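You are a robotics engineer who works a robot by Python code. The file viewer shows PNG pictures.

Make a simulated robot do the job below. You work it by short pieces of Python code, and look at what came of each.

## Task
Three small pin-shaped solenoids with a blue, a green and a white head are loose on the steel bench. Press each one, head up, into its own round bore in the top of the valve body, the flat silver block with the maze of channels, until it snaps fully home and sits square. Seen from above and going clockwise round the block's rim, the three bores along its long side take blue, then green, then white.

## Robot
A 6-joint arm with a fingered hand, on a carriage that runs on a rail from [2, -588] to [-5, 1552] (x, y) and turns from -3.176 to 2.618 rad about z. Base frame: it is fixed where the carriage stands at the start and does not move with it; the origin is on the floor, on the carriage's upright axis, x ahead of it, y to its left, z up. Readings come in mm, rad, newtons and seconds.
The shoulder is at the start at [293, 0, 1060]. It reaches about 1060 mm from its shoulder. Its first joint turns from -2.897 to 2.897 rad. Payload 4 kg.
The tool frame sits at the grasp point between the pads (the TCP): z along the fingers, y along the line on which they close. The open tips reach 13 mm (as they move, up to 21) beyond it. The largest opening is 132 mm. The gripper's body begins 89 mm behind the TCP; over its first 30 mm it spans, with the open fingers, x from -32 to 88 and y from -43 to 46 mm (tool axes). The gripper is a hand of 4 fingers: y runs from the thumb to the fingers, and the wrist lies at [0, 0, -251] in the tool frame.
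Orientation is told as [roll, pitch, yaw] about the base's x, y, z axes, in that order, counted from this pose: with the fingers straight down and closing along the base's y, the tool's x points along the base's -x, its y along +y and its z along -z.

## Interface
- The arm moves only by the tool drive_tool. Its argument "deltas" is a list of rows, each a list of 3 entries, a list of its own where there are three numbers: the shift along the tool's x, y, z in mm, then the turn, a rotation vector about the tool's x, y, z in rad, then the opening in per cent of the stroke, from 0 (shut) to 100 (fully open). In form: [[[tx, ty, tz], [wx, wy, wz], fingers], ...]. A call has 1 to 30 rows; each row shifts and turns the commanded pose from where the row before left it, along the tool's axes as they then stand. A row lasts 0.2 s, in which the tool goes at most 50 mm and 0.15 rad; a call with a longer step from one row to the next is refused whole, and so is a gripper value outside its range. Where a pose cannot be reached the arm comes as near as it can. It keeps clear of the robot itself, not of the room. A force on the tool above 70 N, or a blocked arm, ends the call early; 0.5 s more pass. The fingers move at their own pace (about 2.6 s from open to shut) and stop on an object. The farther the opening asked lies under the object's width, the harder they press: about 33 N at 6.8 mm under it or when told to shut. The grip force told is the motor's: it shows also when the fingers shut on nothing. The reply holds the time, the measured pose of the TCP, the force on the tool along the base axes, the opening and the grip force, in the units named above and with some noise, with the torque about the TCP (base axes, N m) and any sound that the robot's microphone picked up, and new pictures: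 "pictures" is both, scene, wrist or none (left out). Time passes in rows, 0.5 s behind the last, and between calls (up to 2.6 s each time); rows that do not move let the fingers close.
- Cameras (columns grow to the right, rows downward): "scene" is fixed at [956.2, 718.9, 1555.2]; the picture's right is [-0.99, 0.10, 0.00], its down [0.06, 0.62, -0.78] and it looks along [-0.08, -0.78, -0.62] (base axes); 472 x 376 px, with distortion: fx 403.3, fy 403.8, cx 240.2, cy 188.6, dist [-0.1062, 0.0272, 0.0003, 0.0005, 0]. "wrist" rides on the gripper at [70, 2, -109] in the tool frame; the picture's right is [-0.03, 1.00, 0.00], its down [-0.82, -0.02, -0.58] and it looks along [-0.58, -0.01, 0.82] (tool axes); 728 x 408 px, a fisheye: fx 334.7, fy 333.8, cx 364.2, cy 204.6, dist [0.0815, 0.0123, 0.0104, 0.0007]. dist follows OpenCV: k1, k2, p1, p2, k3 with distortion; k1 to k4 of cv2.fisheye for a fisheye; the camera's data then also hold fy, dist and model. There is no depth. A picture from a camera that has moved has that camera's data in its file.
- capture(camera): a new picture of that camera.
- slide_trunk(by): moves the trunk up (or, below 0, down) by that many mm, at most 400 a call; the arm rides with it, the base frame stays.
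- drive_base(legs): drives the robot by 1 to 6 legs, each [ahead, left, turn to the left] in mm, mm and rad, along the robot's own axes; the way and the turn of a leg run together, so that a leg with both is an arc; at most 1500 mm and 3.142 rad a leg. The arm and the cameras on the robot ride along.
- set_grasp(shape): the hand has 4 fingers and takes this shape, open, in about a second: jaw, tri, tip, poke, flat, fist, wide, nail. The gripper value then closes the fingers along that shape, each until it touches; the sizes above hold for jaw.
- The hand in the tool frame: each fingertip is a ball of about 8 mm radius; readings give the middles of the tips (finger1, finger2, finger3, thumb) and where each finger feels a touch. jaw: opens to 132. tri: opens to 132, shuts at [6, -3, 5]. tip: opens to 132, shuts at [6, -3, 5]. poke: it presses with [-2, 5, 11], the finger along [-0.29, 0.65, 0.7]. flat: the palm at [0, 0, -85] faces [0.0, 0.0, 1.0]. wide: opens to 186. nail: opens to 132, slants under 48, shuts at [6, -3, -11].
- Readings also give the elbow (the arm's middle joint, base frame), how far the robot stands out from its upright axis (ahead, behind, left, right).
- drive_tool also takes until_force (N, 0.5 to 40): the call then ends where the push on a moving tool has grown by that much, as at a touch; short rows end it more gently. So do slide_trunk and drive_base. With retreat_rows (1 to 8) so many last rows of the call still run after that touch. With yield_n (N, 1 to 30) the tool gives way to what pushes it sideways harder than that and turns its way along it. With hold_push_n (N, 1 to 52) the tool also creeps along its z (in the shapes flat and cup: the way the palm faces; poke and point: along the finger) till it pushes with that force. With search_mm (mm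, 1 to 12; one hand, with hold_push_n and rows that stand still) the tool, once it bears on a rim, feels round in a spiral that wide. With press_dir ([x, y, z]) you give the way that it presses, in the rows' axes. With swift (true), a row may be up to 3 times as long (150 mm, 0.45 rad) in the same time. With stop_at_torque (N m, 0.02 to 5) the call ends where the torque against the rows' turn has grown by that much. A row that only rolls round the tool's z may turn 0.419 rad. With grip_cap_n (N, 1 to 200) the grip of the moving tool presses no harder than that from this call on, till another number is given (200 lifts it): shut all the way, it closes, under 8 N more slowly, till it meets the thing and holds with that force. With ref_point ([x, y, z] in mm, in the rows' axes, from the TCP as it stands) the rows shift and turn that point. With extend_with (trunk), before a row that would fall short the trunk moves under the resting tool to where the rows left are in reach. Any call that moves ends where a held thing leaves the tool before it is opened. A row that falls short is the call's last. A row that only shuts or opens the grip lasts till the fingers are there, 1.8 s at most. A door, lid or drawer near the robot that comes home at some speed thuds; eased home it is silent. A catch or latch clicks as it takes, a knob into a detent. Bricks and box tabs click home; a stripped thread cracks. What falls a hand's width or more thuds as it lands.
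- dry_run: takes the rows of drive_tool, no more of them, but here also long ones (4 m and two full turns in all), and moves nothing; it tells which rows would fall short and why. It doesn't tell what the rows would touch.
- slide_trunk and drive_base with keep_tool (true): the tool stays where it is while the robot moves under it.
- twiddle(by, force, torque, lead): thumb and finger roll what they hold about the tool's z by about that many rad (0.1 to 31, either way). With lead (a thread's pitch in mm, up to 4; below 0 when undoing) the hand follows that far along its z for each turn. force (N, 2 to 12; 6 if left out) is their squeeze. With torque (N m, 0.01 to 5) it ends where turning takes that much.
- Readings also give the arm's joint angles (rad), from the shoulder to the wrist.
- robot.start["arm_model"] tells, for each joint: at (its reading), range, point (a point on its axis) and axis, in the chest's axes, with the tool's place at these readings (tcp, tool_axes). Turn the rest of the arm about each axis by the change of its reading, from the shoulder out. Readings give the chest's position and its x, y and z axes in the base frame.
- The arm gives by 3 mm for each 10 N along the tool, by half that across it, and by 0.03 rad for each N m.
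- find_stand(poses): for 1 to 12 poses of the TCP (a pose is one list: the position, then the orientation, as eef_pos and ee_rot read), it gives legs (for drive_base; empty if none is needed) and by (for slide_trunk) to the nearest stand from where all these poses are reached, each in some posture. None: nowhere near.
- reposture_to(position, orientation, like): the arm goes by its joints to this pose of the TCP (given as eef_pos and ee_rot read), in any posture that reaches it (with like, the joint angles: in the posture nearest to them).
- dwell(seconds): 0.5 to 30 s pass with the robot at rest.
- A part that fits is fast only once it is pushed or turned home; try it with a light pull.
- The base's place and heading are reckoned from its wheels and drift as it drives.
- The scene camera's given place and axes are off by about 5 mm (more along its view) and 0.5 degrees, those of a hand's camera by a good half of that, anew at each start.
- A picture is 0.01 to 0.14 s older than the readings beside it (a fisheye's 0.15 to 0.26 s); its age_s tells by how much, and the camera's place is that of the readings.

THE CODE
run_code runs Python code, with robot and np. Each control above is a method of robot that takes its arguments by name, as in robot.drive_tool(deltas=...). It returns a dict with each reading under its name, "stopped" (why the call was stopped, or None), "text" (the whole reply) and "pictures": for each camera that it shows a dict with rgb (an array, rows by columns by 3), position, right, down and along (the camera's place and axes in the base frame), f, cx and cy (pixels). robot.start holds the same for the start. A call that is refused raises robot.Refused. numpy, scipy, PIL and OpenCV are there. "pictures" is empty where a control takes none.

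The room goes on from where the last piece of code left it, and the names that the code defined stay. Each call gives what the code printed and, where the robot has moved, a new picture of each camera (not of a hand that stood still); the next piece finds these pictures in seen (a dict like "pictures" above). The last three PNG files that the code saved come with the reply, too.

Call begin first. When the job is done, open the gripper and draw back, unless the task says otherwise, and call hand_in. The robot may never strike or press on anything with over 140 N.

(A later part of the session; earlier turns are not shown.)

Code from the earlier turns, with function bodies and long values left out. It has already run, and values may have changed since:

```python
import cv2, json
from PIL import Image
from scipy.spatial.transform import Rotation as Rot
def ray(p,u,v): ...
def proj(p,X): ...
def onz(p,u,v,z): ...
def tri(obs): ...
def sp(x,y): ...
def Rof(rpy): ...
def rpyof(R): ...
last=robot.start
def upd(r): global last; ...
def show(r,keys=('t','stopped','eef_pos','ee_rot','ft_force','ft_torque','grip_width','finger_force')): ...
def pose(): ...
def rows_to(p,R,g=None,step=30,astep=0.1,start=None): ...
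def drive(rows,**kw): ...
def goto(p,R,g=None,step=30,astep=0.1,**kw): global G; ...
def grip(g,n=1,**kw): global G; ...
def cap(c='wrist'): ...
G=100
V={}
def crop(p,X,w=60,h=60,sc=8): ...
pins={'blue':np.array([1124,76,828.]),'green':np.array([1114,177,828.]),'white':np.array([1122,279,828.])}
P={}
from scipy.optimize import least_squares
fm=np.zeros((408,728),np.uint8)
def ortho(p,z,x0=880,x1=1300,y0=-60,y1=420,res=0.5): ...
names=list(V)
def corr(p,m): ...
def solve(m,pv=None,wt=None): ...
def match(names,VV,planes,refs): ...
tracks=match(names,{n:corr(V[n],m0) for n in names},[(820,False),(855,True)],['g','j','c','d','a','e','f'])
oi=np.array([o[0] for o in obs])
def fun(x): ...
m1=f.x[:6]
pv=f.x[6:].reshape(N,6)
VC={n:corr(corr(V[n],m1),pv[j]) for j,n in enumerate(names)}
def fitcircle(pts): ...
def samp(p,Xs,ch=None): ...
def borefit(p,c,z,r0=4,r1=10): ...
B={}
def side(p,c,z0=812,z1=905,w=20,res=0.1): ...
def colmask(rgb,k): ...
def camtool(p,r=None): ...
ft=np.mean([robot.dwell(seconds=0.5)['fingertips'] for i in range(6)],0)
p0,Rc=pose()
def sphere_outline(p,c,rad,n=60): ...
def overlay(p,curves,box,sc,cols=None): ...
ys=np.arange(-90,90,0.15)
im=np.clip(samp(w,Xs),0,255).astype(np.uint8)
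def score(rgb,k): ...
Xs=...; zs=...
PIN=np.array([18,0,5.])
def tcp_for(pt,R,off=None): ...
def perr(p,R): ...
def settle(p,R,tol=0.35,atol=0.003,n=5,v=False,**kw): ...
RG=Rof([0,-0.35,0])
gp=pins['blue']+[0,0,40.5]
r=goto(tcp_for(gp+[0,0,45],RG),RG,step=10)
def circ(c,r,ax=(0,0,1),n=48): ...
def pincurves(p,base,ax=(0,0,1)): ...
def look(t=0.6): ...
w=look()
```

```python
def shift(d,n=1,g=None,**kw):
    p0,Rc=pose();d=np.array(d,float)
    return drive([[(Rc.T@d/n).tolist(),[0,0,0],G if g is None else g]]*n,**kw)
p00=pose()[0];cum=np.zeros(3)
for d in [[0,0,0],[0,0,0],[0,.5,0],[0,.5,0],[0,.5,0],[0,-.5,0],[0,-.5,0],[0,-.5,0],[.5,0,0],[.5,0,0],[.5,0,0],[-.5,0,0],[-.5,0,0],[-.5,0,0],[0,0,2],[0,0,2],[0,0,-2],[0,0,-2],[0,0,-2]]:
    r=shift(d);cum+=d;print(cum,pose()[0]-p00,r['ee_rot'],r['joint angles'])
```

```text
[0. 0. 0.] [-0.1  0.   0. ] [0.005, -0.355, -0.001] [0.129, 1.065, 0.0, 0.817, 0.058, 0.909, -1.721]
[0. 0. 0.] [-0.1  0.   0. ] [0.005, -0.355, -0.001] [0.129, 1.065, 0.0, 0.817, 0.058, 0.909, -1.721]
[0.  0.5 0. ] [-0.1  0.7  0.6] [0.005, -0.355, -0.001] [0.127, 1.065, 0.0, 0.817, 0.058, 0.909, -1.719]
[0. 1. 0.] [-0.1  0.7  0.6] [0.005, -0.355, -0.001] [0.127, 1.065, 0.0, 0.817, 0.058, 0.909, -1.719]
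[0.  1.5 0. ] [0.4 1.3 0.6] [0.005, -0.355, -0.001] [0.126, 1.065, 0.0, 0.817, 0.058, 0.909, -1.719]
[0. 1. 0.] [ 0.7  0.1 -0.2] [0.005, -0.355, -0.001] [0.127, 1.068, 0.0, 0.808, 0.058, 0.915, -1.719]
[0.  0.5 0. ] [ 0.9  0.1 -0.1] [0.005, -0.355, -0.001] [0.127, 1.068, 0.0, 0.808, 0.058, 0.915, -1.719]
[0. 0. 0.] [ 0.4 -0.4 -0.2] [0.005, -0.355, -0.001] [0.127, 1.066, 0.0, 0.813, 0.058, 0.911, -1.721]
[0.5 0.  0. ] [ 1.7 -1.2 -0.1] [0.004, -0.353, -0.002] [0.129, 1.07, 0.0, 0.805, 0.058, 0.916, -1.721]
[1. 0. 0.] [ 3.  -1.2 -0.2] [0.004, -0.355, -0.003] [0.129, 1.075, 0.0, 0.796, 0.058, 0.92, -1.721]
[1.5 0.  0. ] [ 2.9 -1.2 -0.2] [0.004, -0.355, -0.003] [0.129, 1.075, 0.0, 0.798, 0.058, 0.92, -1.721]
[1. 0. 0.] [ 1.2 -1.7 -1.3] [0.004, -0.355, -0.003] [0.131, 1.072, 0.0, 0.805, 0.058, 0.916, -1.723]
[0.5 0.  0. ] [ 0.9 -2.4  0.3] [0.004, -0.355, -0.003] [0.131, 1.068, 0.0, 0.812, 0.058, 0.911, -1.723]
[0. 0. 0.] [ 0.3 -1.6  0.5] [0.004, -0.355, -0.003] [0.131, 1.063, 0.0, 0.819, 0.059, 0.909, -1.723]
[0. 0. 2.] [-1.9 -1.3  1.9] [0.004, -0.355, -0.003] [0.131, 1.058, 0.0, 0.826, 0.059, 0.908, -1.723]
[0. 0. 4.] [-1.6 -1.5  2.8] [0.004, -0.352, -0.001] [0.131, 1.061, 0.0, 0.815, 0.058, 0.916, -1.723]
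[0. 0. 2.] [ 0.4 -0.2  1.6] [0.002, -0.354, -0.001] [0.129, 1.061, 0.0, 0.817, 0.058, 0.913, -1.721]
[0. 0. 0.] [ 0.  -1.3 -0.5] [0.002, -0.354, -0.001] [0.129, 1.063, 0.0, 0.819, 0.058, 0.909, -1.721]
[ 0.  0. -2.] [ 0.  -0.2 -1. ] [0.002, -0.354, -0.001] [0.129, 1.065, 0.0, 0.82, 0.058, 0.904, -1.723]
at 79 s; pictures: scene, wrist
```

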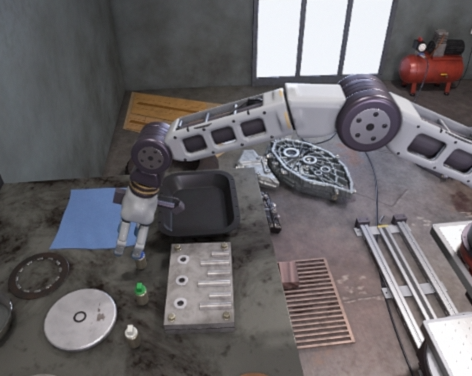

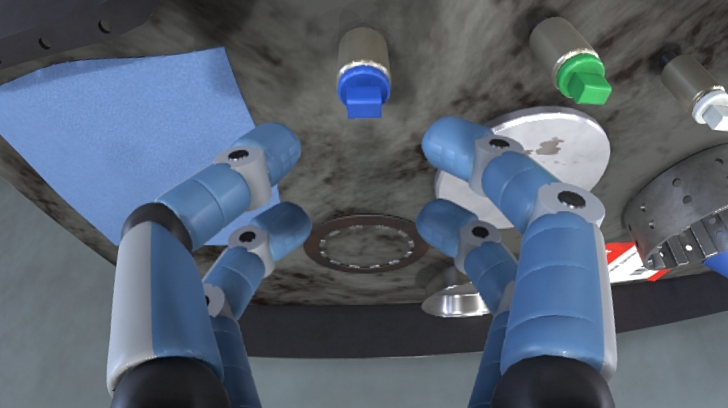

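```python
Xmap,resm=solve(m1,pv)
rn=np.linalg.norm(resm,axis=1)
good=[i for i in range(len(tracks)) if np.median(rn[oi==i])<0.25 and (abs(Xmap[i,2]-820.8)<1.5 or abs(Xmap[i,2]-855.4)<1.2 or abs(Xmap[i,2]-831)<2.5)]
# thin out duplicates
keep=[]
for i in good:
    if all(np.linalg.norm(Xmap[i]-Xmap[j])>5 for j in keep): keep.append(i)
print(len(good),len(keep))
def patch(p,X,h,res=0.5,gray=None):
    a=np.arange(-h,h+1)*res
    Xs=np.stack(np.broadcast_arrays(X[0]+a[:,None],X[1]+a[None],X[2]+0*a[None]),-1)
    uv=proj(p,Xs.reshape(-1,3)).astype(np.float32).reshape(2*h+1,2*h+1,2)
    g=cv2.remap(gray,uv[...,0],uv[...,1],cv2.INTER_CUBIC,borderMode=cv2.BORDER_REPLICATE)
    return cv2.GaussianBlur(g,(0,0),1.0)-cv2.GaussianBlur(g,(0,0),6)
GR={n:V[n]['rgb'].astype(np.float32).mean(-1) for n in names}
def locate(w,v=False):
    g=w['rgb'].astype(np.float32).mean(-1);Xs=[];U=[]
    for i in keep:
        X=Xmap[i]
        if (X-w['position'])@w['along']<30: continue
        uv=proj(w,X)[0]
        if not(12<uv[0]<716 and 12<uv[1]<396): continue
        dw=(X-w['position'])/np.linalg.norm(X-w['position'])
        n=max([t[0] for t in tracks[i][1]],key=lambda n:dw@(X-VC[n]['position'])/np.linalg.norm(X-VC[n]['position']))
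        T=patch(VC[n],X,30,gray=GR[n])[12:-12,12:-12];S=patch(w,X,30,gray=g)[3:-3,3:-3];sr=9
        c=cv2.matchTemplate(S,T,cv2.TM_CCOEFF_NORMED);_,mx,_,(a,b)=cv2.minMaxLoc(c)
        if mx<0.85 or min(a,b)==0 or max(a,b)==2*sr: continue
        da=0.5*(c[b,a-1]-c[b,a+1])/(c[b,a-1]-2*c[b,a]+c[b,a+1]);db=0.5*(c[b-1,a]-c[b+1,a])/(c[b-1,a]-2*c[b,a]+c[b+1,a])
        Xs.append(X);U.append(proj(w,X+[(b-sr+db)*.5,(a-sr+da)*.5,0])[0])
    if len(Xs)<6: print('few features',len(Xs));return w
    Xs=np.array(Xs);U=np.array(U)
    f=least_squares(lambda m:np.r_[(proj(corr(w,m),Xs)-U).ravel()/0.3,m[:3]/1.0,m[3:]/0.002],np.zeros(6),loss='soft_l1',x_scale=[1,1,1,.003,.003,.003])
    q=corr(w,f.x);e=np.linalg.norm(proj(q,Xs)-U,axis=1)
    if v: print('loc n',len(Xs),'med',np.median(e).round(2),'shift',q['position']-w['position'],'rot',f.x[3:]*1000)
    return q
# camera mount in tool frame (mean over readings)
Ts=[];Rs=[]
for n in P:
    q=corr(V[n],m1);Rc=Rof(P[n]['ee_rot']);Ts.append(Rc.T@(q['position']-P[n]['eef_pos']));Rs.append(Rc.T@np.stack([q['right'],q['down'],q['along']],1))
TC=np.mean(Ts,0);RC=Rot.from_matrix(Rs).mean().as_matrix();print(TC,np.std(Ts,0))
def toolpose(q):
    Rt=Rot.from_matrix(np.stack([q['right'],q['down'],q['along']],1)@RC.T).as_matrix();return q['position']-Rt@TC,Rt
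for i in range(2):
    q=locate(look(),True);pt,Rt=toolpose(q);print(pt,pose()[0],rpyof(Rt)*1000,'pinch',pt+Rt@PIN)
Image.fromarray(overlay(q,pincurves(q,pins['blue']),(304,10,424,130),7)).save('a.png')
```

```text
286 134
[  71.31    2.18 -107.99] [0.8  0.64 0.65]
loc n 26 med 0.29 shift [ 0.38 -0.28 -1.05] rot [-0.74  0.14  0.64]
[1135.09   84.04  914.54] [1134.3   84.9  916.1] [   5.67 -356.83   -3.27] pinch [1119.97   84.12  903.57]
loc n 26 med 0.24 shift [ 0.37 -0.19 -1.07] rot [-0.8  -0.09  0.43]
[1135.09   84.1   914.63] [1134.3   84.9  916.2] [   5.39 -356.95   -3.27] pinch [1119.97   84.18  903.66]
at 80 s; pictures: scene, wrist, a.png
```

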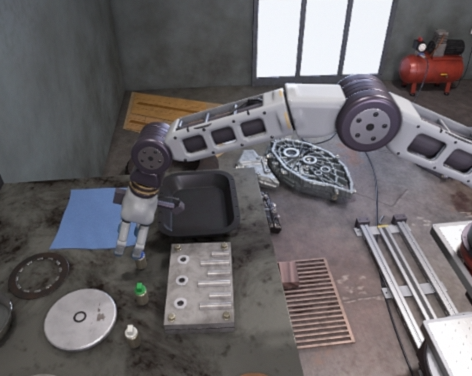

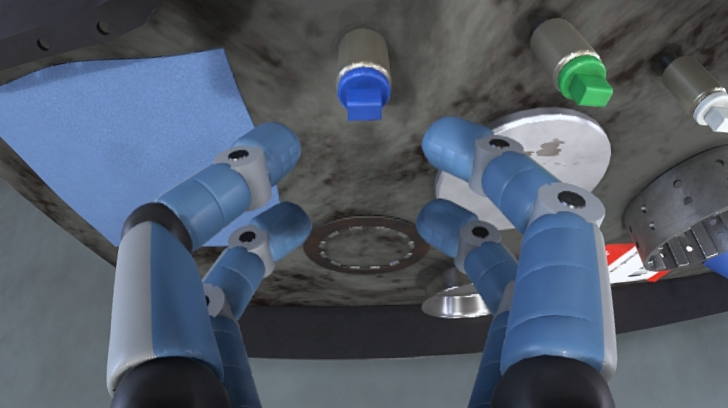

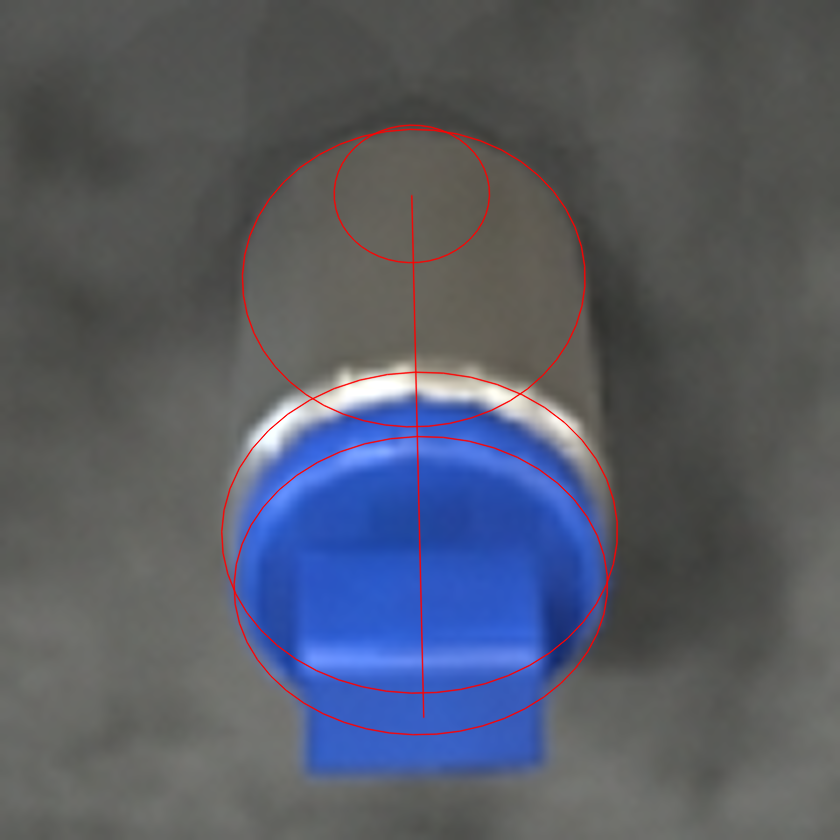

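```python
Ts2=[];Rs2=[]
for n in P:
    q=VC[n];Rc=Rof(P[n]['ee_rot']);Ts2.append(Rc.T@(q['position']-P[n]['eef_pos']));Rs2.append(Rc.T@np.stack([q['right'],q['down'],q['along']],1))
    Rv=np.stack([q['right'],q['down'],q['along']],1)@RC.T
    print(n,Ts2[-1],Rv.T@(q['position']-P[n]['eef_pos']),Rc.T@(V[n]['position']-P[n]['eef_pos']),Rot.from_matrix(Rs2[-1]@RC.T).as_rotvec()*1000)
print(np.mean(Ts2,0),np.std(Ts2,0))
def pinch_now(v=False):
    q=locate(look(0.5),v);pt,Rt=toolpose(q);return pt+Rt@PIN,Rt,q
pc,Rt,q=pinch_now()
d=gp-pc;r=shift([d[0],d[1],0]);r=shift([0,0,d[2]],n=8,until_force=3);show(r)
pc,Rt,q=pinch_now(True);print(gp-pc, gp-(pose()[0]+pose()[1]@PIN))
Image.fromarray(overlay(q,pincurves(q,pins['blue']),(264,70,464,230),6)).save('a.png')
```

```text
c [  69.79    2.35 -108.5 ] [  69.82    2.42 -108.49] [  67.83    2.24 -109.32] [-0.82  0.21  0.27]
d [  70.97    1.75 -107.64] [  70.96    1.92 -107.65] [  67.66    1.78 -108.06] [-1.43 -0.16 -0.28]
e [  71.17    1.38 -107.92] [  71.06    1.5  -107.99] [  68.41    1.01 -108.59] [-1.25 -1.    0.2 ]
f [  71.67    2.52 -108.43] [  71.68    2.33 -108.42] [  69.09    2.51 -110.18] [1.1  0.08 0.96]
g [  70.87    2.56 -107.78] [  70.8     2.35 -107.84] [  69.48    2.78 -109.37] [ 2.57 -0.73 -1.  ]
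h [  71.75    2.75 -107.81] [  71.75    2.88 -107.8 ] [  68.62    2.67 -108.07] [-0.93 -0.03 -0.53]
i [  72.25    3.09 -108.02] [  72.37    3.12 -107.94] [  70.34    3.36 -108.59] [ 0.15  1.21 -0.69]
j [  71.5     2.52 -108.1 ] [  71.45    2.44 -108.12] [  68.66    2.21 -109.17] [-0.27 -0.44  1.54]
k [  70.98    1.88 -108.39] [  71.04    1.91 -108.35] [  68.05    1.77 -109.28] [-0.34  0.64  0.2 ]
[  71.22    2.31 -108.06] [0.66 0.51 0.29]
{'t': 82.8, 'stopped': None, 'eef_pos': [1132.9, 85.4, 872.7], 'ee_rot': [0.002, -0.354, -0.001], 'ft_force': [-0.8, -0.5, 0.4], 'ft_torque': [0.02, 0.0, 0.04], 'grip_width': 44.4, 'finger_force': 0.0}
loc n 14 med 0.21 shift [0.78 1.5  0.09] rot [-0.8  -0.53  0.59]
[ 1.13  0.46 -0.21] [ 1.75  0.35 -0.87]
at 83 s; pictures: scene, wrist, a.png
```

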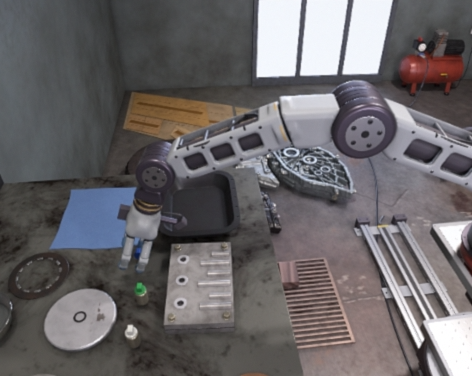

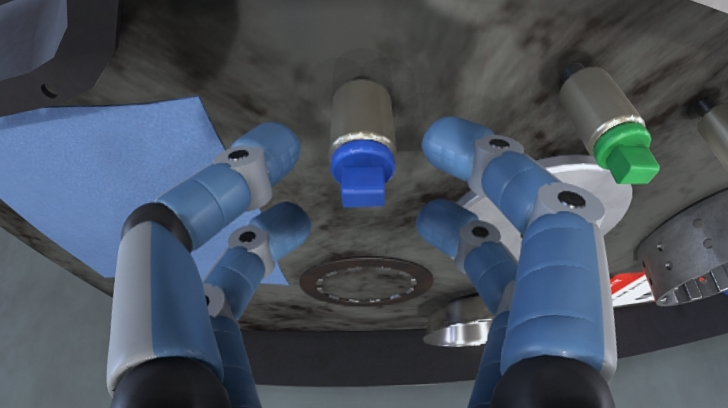

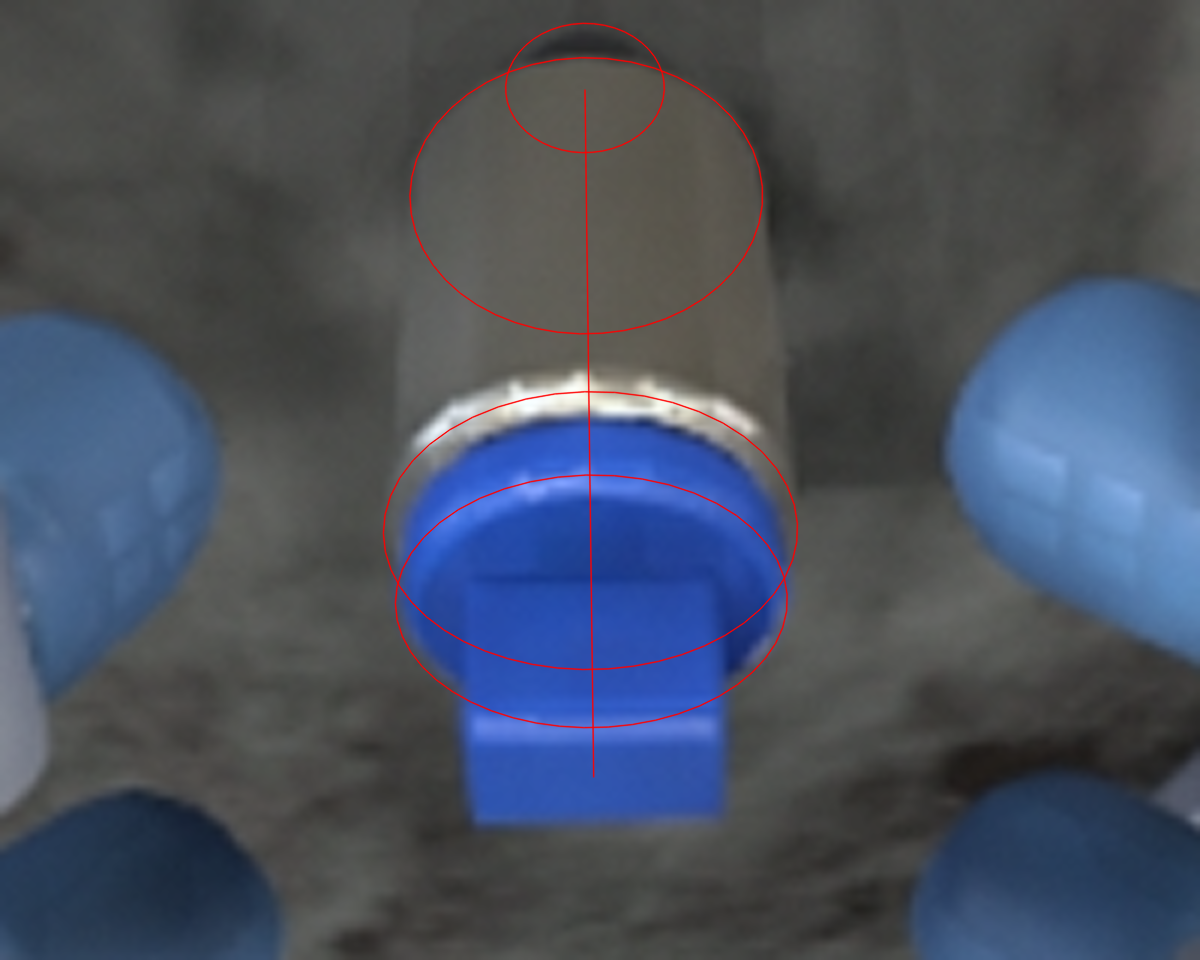

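```python
def servo(target,off=PIN,tol=(0.4,0.35,1.0),n=10,gain=0.8,v=True):
    for i in range(n+1):
        q=locate(look(0.5));pt,Rt=toolpose(q);e=np.array(target)-(pt+Rt@off)
        if v: print('  e',e,'F',last['mean force'] if 'mean force' in last else '')
        if np.all(abs(e)<tol) or i==n: break
        r=shift(np.where(abs(e)>np.array(tol)*0.6,e*gain,0))
        if r['stopped']: print(r['stopped']);break
    return e,Rt,q
r=grip(25,4);print(r['grip_width'],r['fingertips'])
e,Rt,q=servo(gp)
print(rpyof(Rt))
ft=np.mean([robot.dwell(seconds=0.5)['fingertips'] for i in range(4)],0);print(ft)
pt,Rt=toolpose(q)
Image.fromarray(overlay(q,pincurves(q,pins['blue'])+[sphere_outline(q,pt+Rt@t,8) for t in ft],(264,70,464,260),6)).save('a.png')
```

```text
32.3 [[18.4, 23.9, 5.9], [-17.8, 24.7, 4.7], [-17.6, -25.0, 4.5], [18.4, -24.0, 4.6]]
  e [ 1.04  0.52 -0.5 ] F [-0.3, 0.2, -0.29]
  e [-0.86 -0.95 -0.69] F [-0.15, -0.19, 0.07]
  e [0.08 0.86 0.17] F [0.08, 0.02, 0.15]
  e [-0.05 -0.17  0.07] F [-0.3, 0.14, -0.03]
[ 0.   -0.35 -0.  ]
[[ 18.4  23.9   5.9]
 [-17.8  24.7   4.7]
 [-17.6 -25.    4.5]
 [ 18.4 -24.    4.6]]
at 90 s; pictures: scene, wrist, a.png
```

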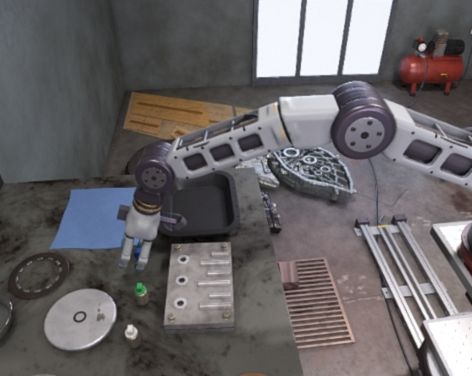

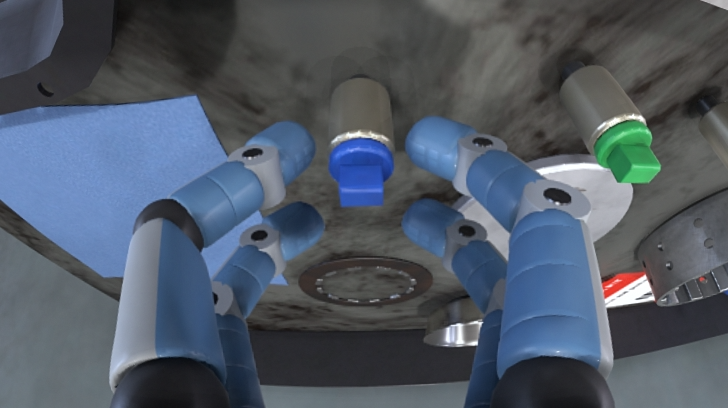

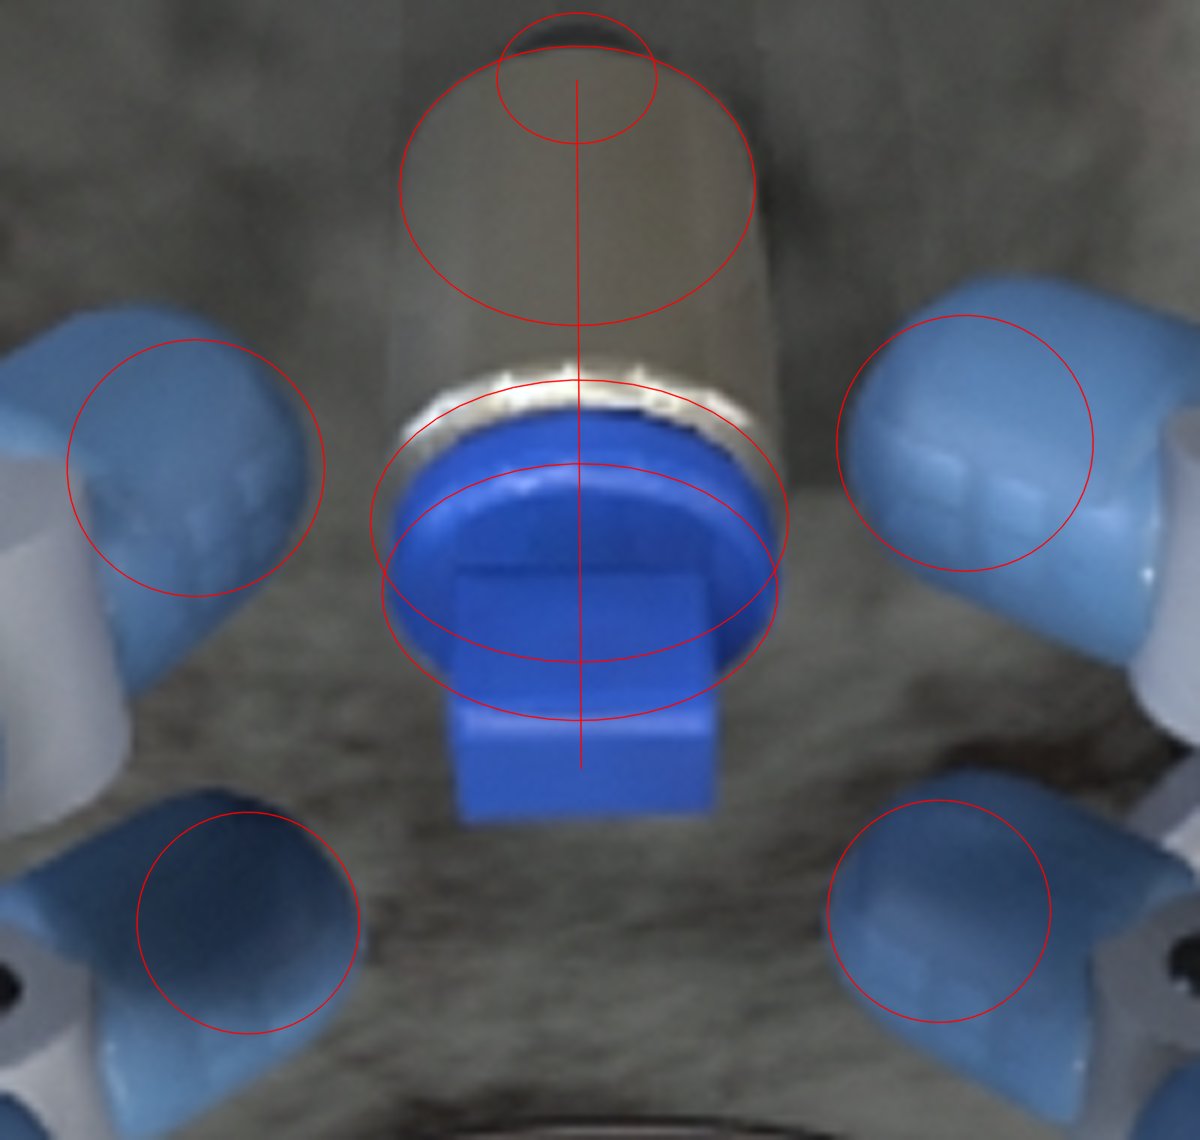

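```python
qref=q;ptref,Rtref=toolpose(q)
base_t=Rtref.T@(pins['blue']-ptref);ax_t=Rtref.T@np.array([0,0,1.]);print(base_t,ax_t)
r=grip(12,4,grip_cap_n=6);print(r['text'])
q=locate(look(),True)
Image.fromarray(overlay(q,pincurves(q,pins['blue']),(264,70,464,260),6)).save('a.png')
```

```text
[32.07 -0.28 42.9 ] [-0.35  0.   -0.94]
t: 92.1
eef_pos: [1133.5, 85.7, 872.2]
ee_rot: [0.002, -0.354, -0.001]
ft_force: [0.0, 0.0, -0.4]
mean force: [-0.01, 0.01, 0.34]
ft_torque: [0.0, 0.02, 0.0]
grip_width: 18.0
finger_force: 6.6
shape: jaw
fingertips: [[18.9, 18.1, 4.7], [-18.0, 9.4, 1.9], [-17.3, -8.9, 1.7], [18.5, -18.3, 5.0]]
touch: [[16.4, 13.7, 6.5], -, -, [17.1, -12.3, 6.4]]
joint angles: [0.127, 1.105, 0.0, 0.859, 0.061, 0.829, -1.726]
elbow: [687.4, 131.2, 1214.3]
joints allow a turn about the tool's z of: [4.712, -1.222]
trunk travel left (down, up): [-375.0, 253.0]
robot x, y, heading: [-4.0, 174.7, 0.004]
stands out: [1163.0, 300.0, 1605.0, 995.0]
chest position: [292.8, 178.6, 1058.7]
chest axes: [[1.0, 0.0039, 0.0], [-0.0039, 1.0, 0.0], [0.0, 0.0, 1.0]]
loc n 14 med 0.24 shift [1.04 0.27 0.01] rot [-0.44 -1.19  1.61]
at 93 s; pictures: scene, wrist, a.png
```

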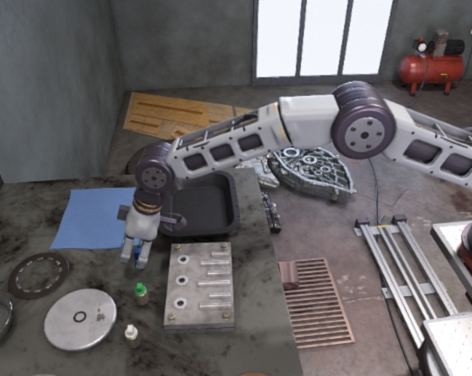

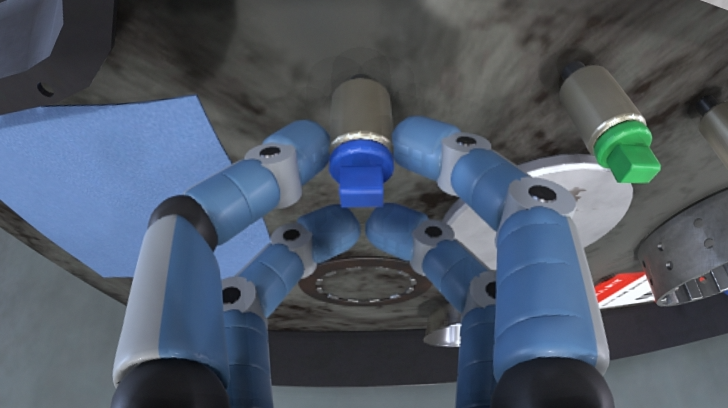

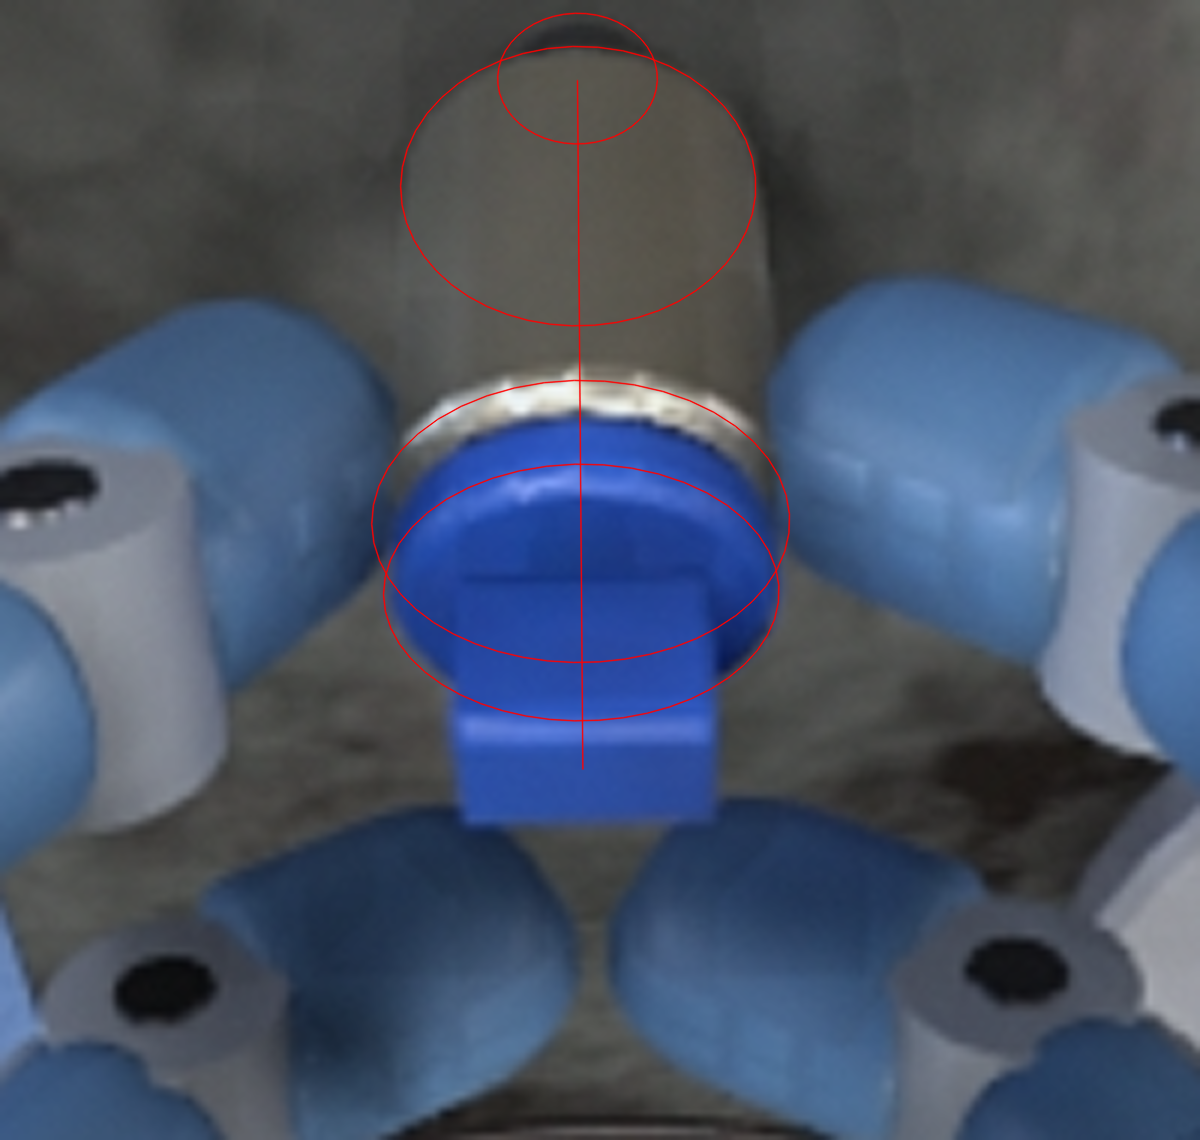

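```python
r=grip(0,3,grip_cap_n=18);print(r['grip_width'],r['finger_force'],r['fingertips'],r.get('touch'),r['mean force'])
q=locate(look(),True)
a=overlay(q,pincurves(q,pins['blue']),(304,70,424,220),6)
Image.fromarray(a).save('a.png')
```

```text
16.6 17.6 [[17.8, 17.6, 5.0], [-17.8, 5.5, 1.2], [-17.9, -5.8, 0.9], [18.3, -16.8, 4.8]] [[17.2, 12.5, 4.9], None, None, [16.6, -11.9, 5.2]] [-0.27, -0.03, -0.18]
loc n 15 med 0.22 shift [ 1.03  0.32 -0.1 ] rot [-1.15 -1.39  1.57]
at 94 s; pictures: scene, wrist, a.png
```

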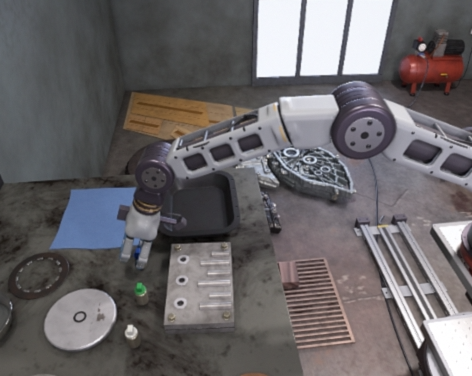

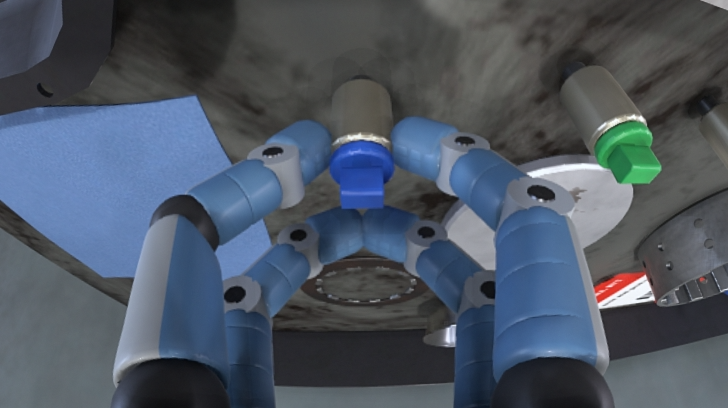

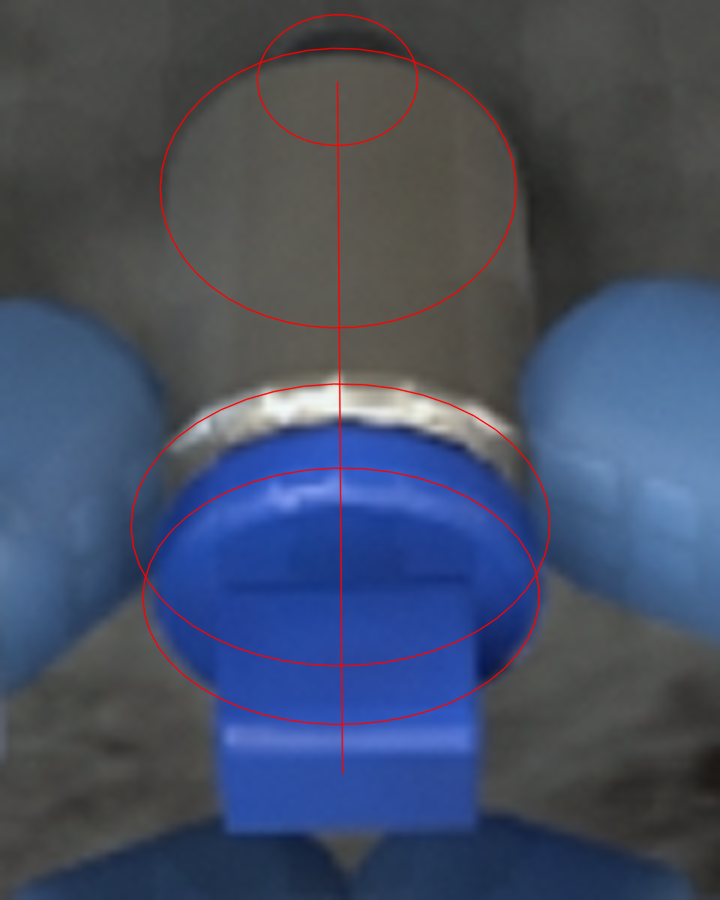

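```python
def toolcam(w):
    q=dict(w);q['position']=TC.copy();q['right'],q['down'],q['along']=RC.T;return q
def track(a,b,uv,hw,hh,sr=10,fn=None):
    fa=(a['rgb'].astype(np.float32));fb=(b['rgb'].astype(np.float32))
    if fn is not None: fa=fn(fa).astype(np.float32);fb=fn(fb).astype(np.float32)
    k=4;u,v=int(round(uv[0])),int(round(uv[1]))
    up=lambda I:cv2.resize(np.ascontiguousarray(I),None,fx=k,fy=k,interpolation=cv2.INTER_CUBIC)
    T=up(fa[v-hh:v+hh+1,u-hw:u+hw+1]);S=up(fb[v-hh-sr:v+hh+sr+1,u-hw-sr:u+hw+sr+1])
    c=cv2.matchTemplate(S,T,cv2.TM_CCOEFF_NORMED);_,mx,_,(x,y)=cv2.minMaxLoc(c)
    return np.array([x/k-sr,y/k-sr]),mx
def inhand(w,ref,b0,a0,k,v=True):
    tc=toolcam(w);back=np.cross([0,1,0],a0);back/=np.linalg.norm(back);back*=np.sign(back[0])
    feats=[(b0+a0*14+back*12.5,20,8,None),(b0+a0*47+back*11.5,22,9,None),(b0+a0*62+back*4,26,13,lambda I:score(I,k))]
    Xs=np.array([f[0] for f in feats]);U0=proj(tc,Xs);D=[];W=[]
    for f_,uv in zip(feats,U0):
        d,mx=track(ref,w,uv,f_[1],f_[2],fn=f_[3]);D.append(d);W.append(mx)
    D=np.array(D);c=b0+a0*40
    wt=np.array([[0.3,1],[1,1],[1,1]])*np.array([[0.5 if W[0]>0.6 else 0.01],[1],[1]])
    def mv(x,X): return c+x[:3]+Rot.from_rotvec(x[3]*back+x[4]*np.array([0,1,0])).apply(X-c)
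    f=least_squares(lambda x:np.r_[((proj(tc,mv(x,Xs))-U0-D)*wt).ravel()/0.25,x[:3]@back/0.6,x[1]/1,x[:3]@a0/1.0,x[3:]/0.05],np.zeros(5),x_scale=[1,1,1,.02,.02])
    b=mv(f.x,b0[None])[0];a=mv(f.x,(b0+a0)[None])[0]-b
    if v: print('D',D.ravel(),np.round(W,2),'x',f.x[:3],np.degrees(f.x[3:]),'tip moved',b-b0)
    return b,a
inhand(q,qref,base_t,ax_t,'blue')
r=shift([0,0,16],n=4);show(r)
inhand(look(),qref,base_t,ax_t,'blue')
r=shift([0,0,48],n=5);show(r);print(r.get('touch'))
w=look();bt,at=inhand(w,qref,base_t,ax_t,'blue')
Image.fromarray(overlay(w,pincurves(toolcam(w),bt,at),(304,60,424,220),6)).save('a.png')
```

```text
D [1.   1.25 0.75 2.25 0.75 2.25] [0.99 0.97 0.99] x [-0.55  0.24 -0.3 ] [-0.06  0.43] tip moved [-0.27  0.29 -0.4 ]
{'t': 95.2, 'stopped': None, 'eef_pos': [1134.3, 86.0, 887.8], 'ee_rot': [0.002, -0.354, -0.001], 'ft_force': [-0.2, 0.0, -1.0], 'ft_torque': [0.01, 0.0, 0.01], 'grip_width': 16.6, 'finger_force': 18.4}
D [0.75 1.25 0.75 2.25 0.75 2.  ] [0.96 0.97 0.99] x [-0.63  0.23 -0.07] [-0.03  0.44] tip moved [-0.34  0.26 -0.18]
{'t': 97.1, 'stopped': None, 'eef_pos': [1134.0, 86.3, 936.2], 'ee_rot': [0.004, -0.347, -0.001], 'ft_force': [0.2, -0.5, -0.9], 'ft_torque': [0.01, -0.04, 0.0], 'grip_width': 16.6, 'finger_force': 17.4}
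[[16.2, 13.2, 4.6], None, None, [16.5, -11.4, 4.9]]
D [0.5  1.25 0.75 2.25 0.75 2.  ] [0.84 0.96 0.99] x [-0.62  0.23 -0.07] [-0.01  0.44] tip moved [-0.34  0.23 -0.18]
at 98 s; pictures: scene, wrist, a.png
```

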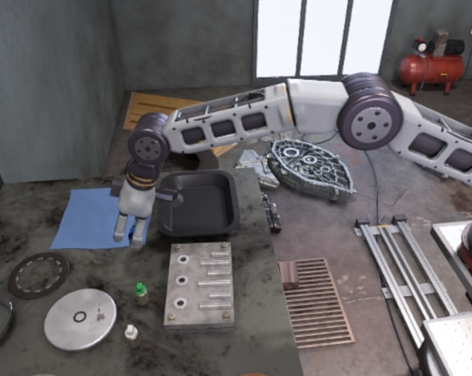

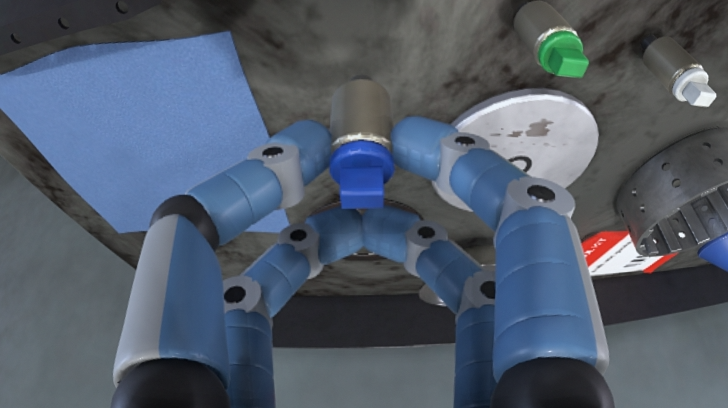

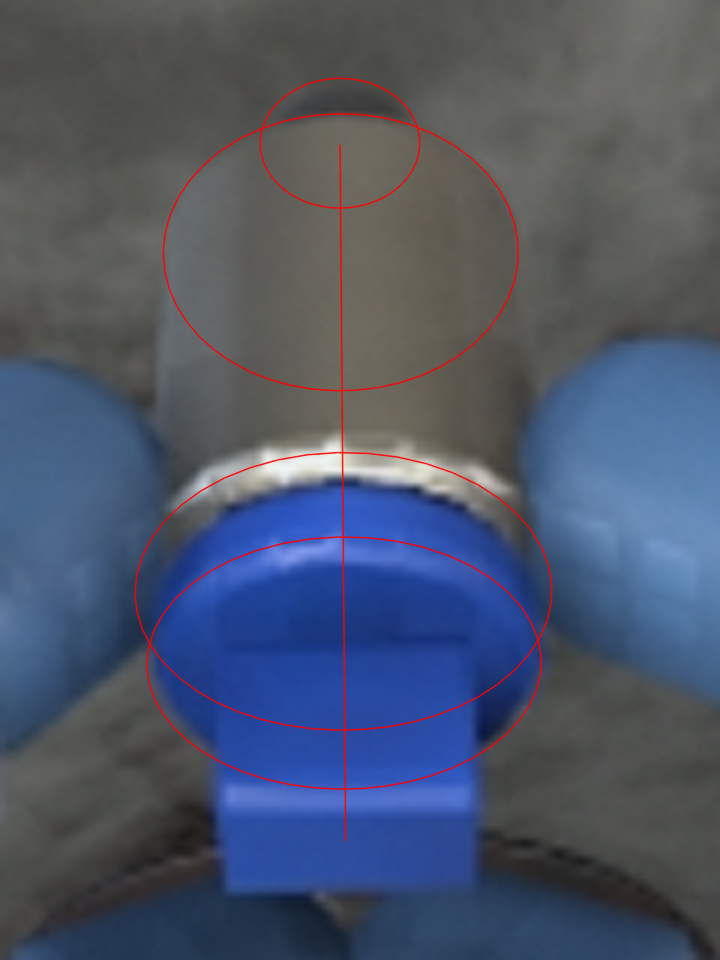

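```python
def upright(R,at):
    a=R@at;ax=np.cross(a,[0,0,1.]);s_=np.linalg.norm(ax)
    return Rot.from_rotvec(ax/s_*np.arcsin(s_)).as_matrix()@R if s_>1e-9 else R
RI=upright(RG,at);print(rpyof(RI))
b=B['b3'].copy();b[2]=855.5
r=goto(tcp_for([1030,110,888],RI,bt),RI,step=20);show(r)
r=goto(tcp_for(b+[0,0,30],RI,bt),RI,step=20);show(r)
r=goto(tcp_for(b+[0,0,9],RI,bt),RI,step=6,until_force=4);show(r)
w=look();bt,at=inhand(w,qref,base_t,ax_t,'blue')
q=locate(w,True);pt,Rt=toolpose(q);print('tip-bore',pt+Rt@bt-b,'axis',Rt@at*1000)
def viz(q,bt,at,b,box=(304,30,424,220),sc=6,fn='a.png'):
    cs=pincurves(toolcam(q),bt,at);Image.fromarray(overlay(q,cs+[proj(q,circ(b,7.05)),proj(q,circ(b,13.6))],box,sc,[(255,0,0)]*len(cs)+[(0,255,0)]*2)).save(fn)
viz(q,bt,at,b)
```

```text
[ 0.   -0.36 -0.  ]
{'t': 99.2, 'stopped': None, 'eef_pos': [1045.3, 109.8, 940.7], 'ee_rot': [0.002, -0.361, -0.002], 'ft_force': [-0.2, -0.2, -1.0], 'ft_torque': [-0.01, 0.01, 0.01], 'grip_width': 16.5, 'finger_force': 17.5}
{'t': 101.0, 'stopped': None, 'eef_pos': [1041.1, 215.5, 936.8], 'ee_rot': [0.002, -0.359, -0.002], 'ft_force': [-0.3, 0.0, -0.9], 'ft_torque': [0.03, 0.0, 0.0], 'grip_width': 16.5, 'finger_force': 17.8}
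{'t': 102.2, 'stopped': None, 'eef_pos': [1039.9, 217.4, 914.6], 'ee_rot': [0.001, -0.369, -0.002], 'ft_force': [0.3, -0.8, -1.2], 'ft_torque': [0.01, -0.02, -0.04], 'grip_width': 16.5, 'finger_force': 17.6}
D [-5.5   0.75  0.5   2.75  0.5   2.5 ] [0.38 0.98 0.99] x [-0.81  0.14 -0.28] [-0.01  0.06] tip moved [-0.77  0.15 -0.29]
loc n 60 med 0.24 shift [0.92 0.23 0.59] rot [ 2.46 -1.86 -1.87]
tip-bore [0.59 1.26 8.05] axis [-14.18   1.67 999.9 ]
at 103 s; pictures: scene, wrist, a.png
```

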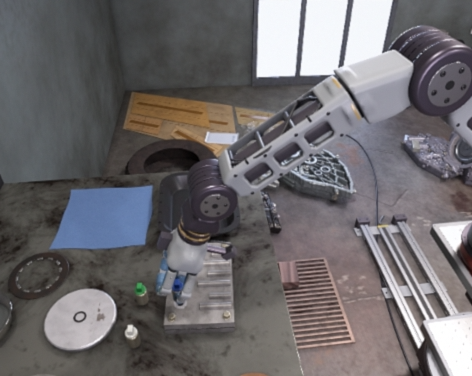

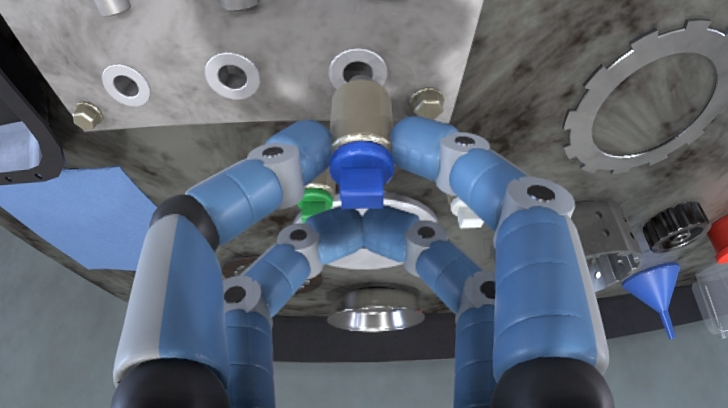

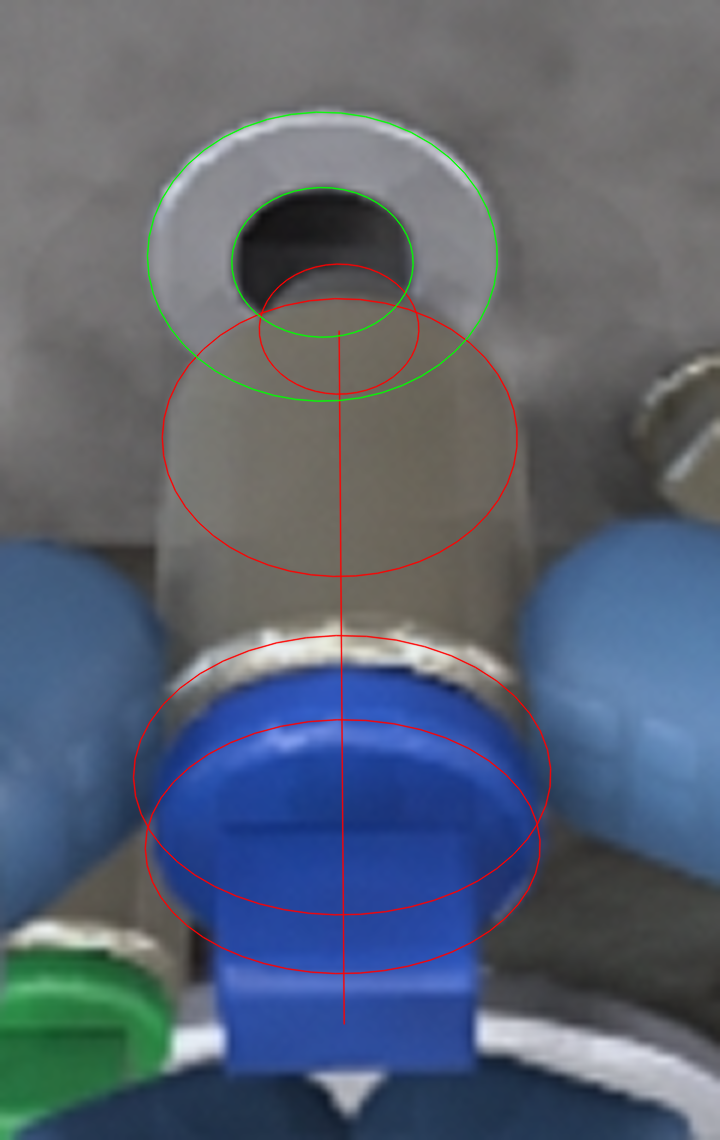

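```python
back_t=np.cross([0,1,0],ax_t);back_t*=np.sign(back_t[0])
bt=base_t+np.array([-0.45,0.2,-0.2]);at=Rot.from_rotvec([0,np.radians(0.35),0]).apply(ax_t)
def square(Rt,at,bt):
    dR=Rt.T@upright(Rt,at);wv=Rot.from_matrix(dR).as_rotvec()
    return drive([[[0,0,0],wv.tolist(),G]],ref_point=list(map(float,bt)))
print(Rt@at*1000)
r=square(Rt,at,bt)
e,Rt,q=servo(b+[0,0,3],off=bt,tol=(0.35,0.3,0.9));print(Rt@at*1000)
viz(q,bt,at,b)
```

```text
[ -9.08   1.78 999.96]
  e [ 0.08 -1.35 -4.66] F [0.05, 0.11, -1.08]
  e [ 0.13  0.18 -0.1 ] F [-0.04, -0.12, -1.25]
[  -0.19    1.13 1000.  ]
at 105 s; pictures: scene, wrist, a.png
```

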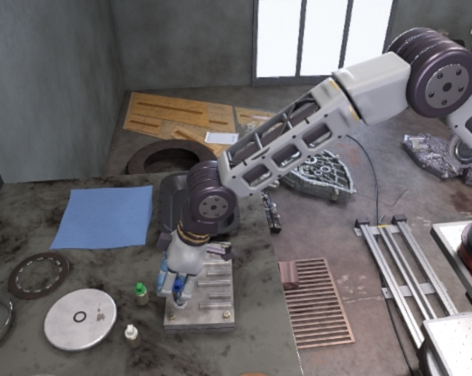

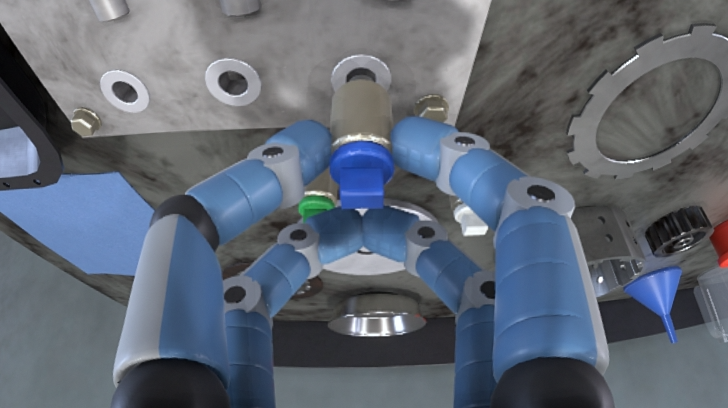

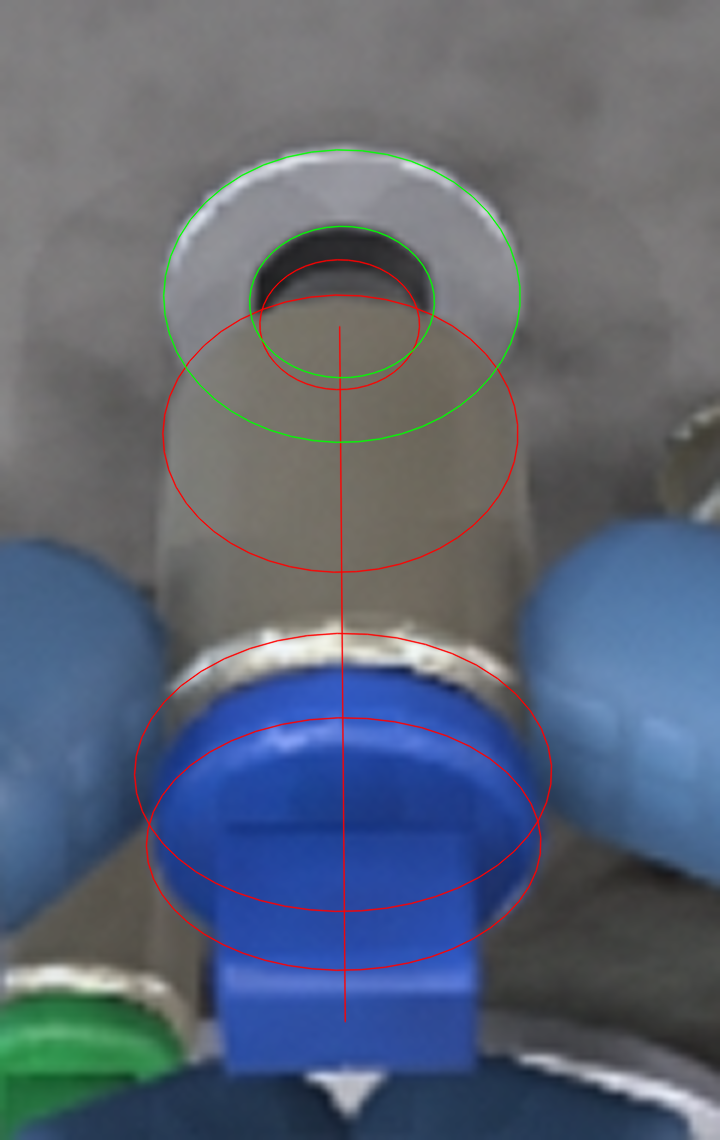

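```python
def status(b,bt,at,k=None):
    w=look(0.6);F=last['mean force'];q=locate(w);pt,Rt=toolpose(q)
    print('tip-bore',pt+Rt@bt-b,'axis',(Rt@at*1000)[:2],'F',F,'T',last['ft_torque'],'grip',last['grip_width'],last['finger_force'])
    if k: inhand(w,qref,base_t,ax_t,k)
    return q
def snd(r): return [l for l in r['text'].split('\n') if not l.split(':')[0] in ('t','eef_pos','ee_rot','ft_force','ft_torque','grip_width','finger_force','shape','fingertips','joint angles','elbow','trunk travel left (down, up)','robot x, y, heading','stands out','chest position','chest axes',"joints allow a turn about the tool's z of",'mean force','touch')]
r=shift([0,0,-7],n=7,until_force=4);show(r);print(snd(r))
q=status(b,bt,at,'blue');viz(q,bt,at,b)
```

```text
{'t': 106.7, 'stopped': None, 'eef_pos': [1039.1, 215.0, 902.7], 'ee_rot': [0.002, -0.36, -0.002], 'ft_force': [0.1, 0.9, -1.9], 'ft_torque': [0.05, 0.02, 0.0], 'grip_width': 16.5, 'finger_force': 17.8}
[]
tip-bore [-1.59 -1.18 -4.52] axis [-0.75  0.91] F [0.06, -0.1, -1.4] T [-0.01, -0.02, -0.01] grip 16.5 18.3
D [ -1.75 -10.     0.5    2.75   0.5    2.5 ] [0.4  0.97 0.99] x [-0.8   0.14 -0.26] [-0.01  0.13] tip moved [-0.71  0.15 -0.29]
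at 107 s; pictures: scene, wrist, a.png
```

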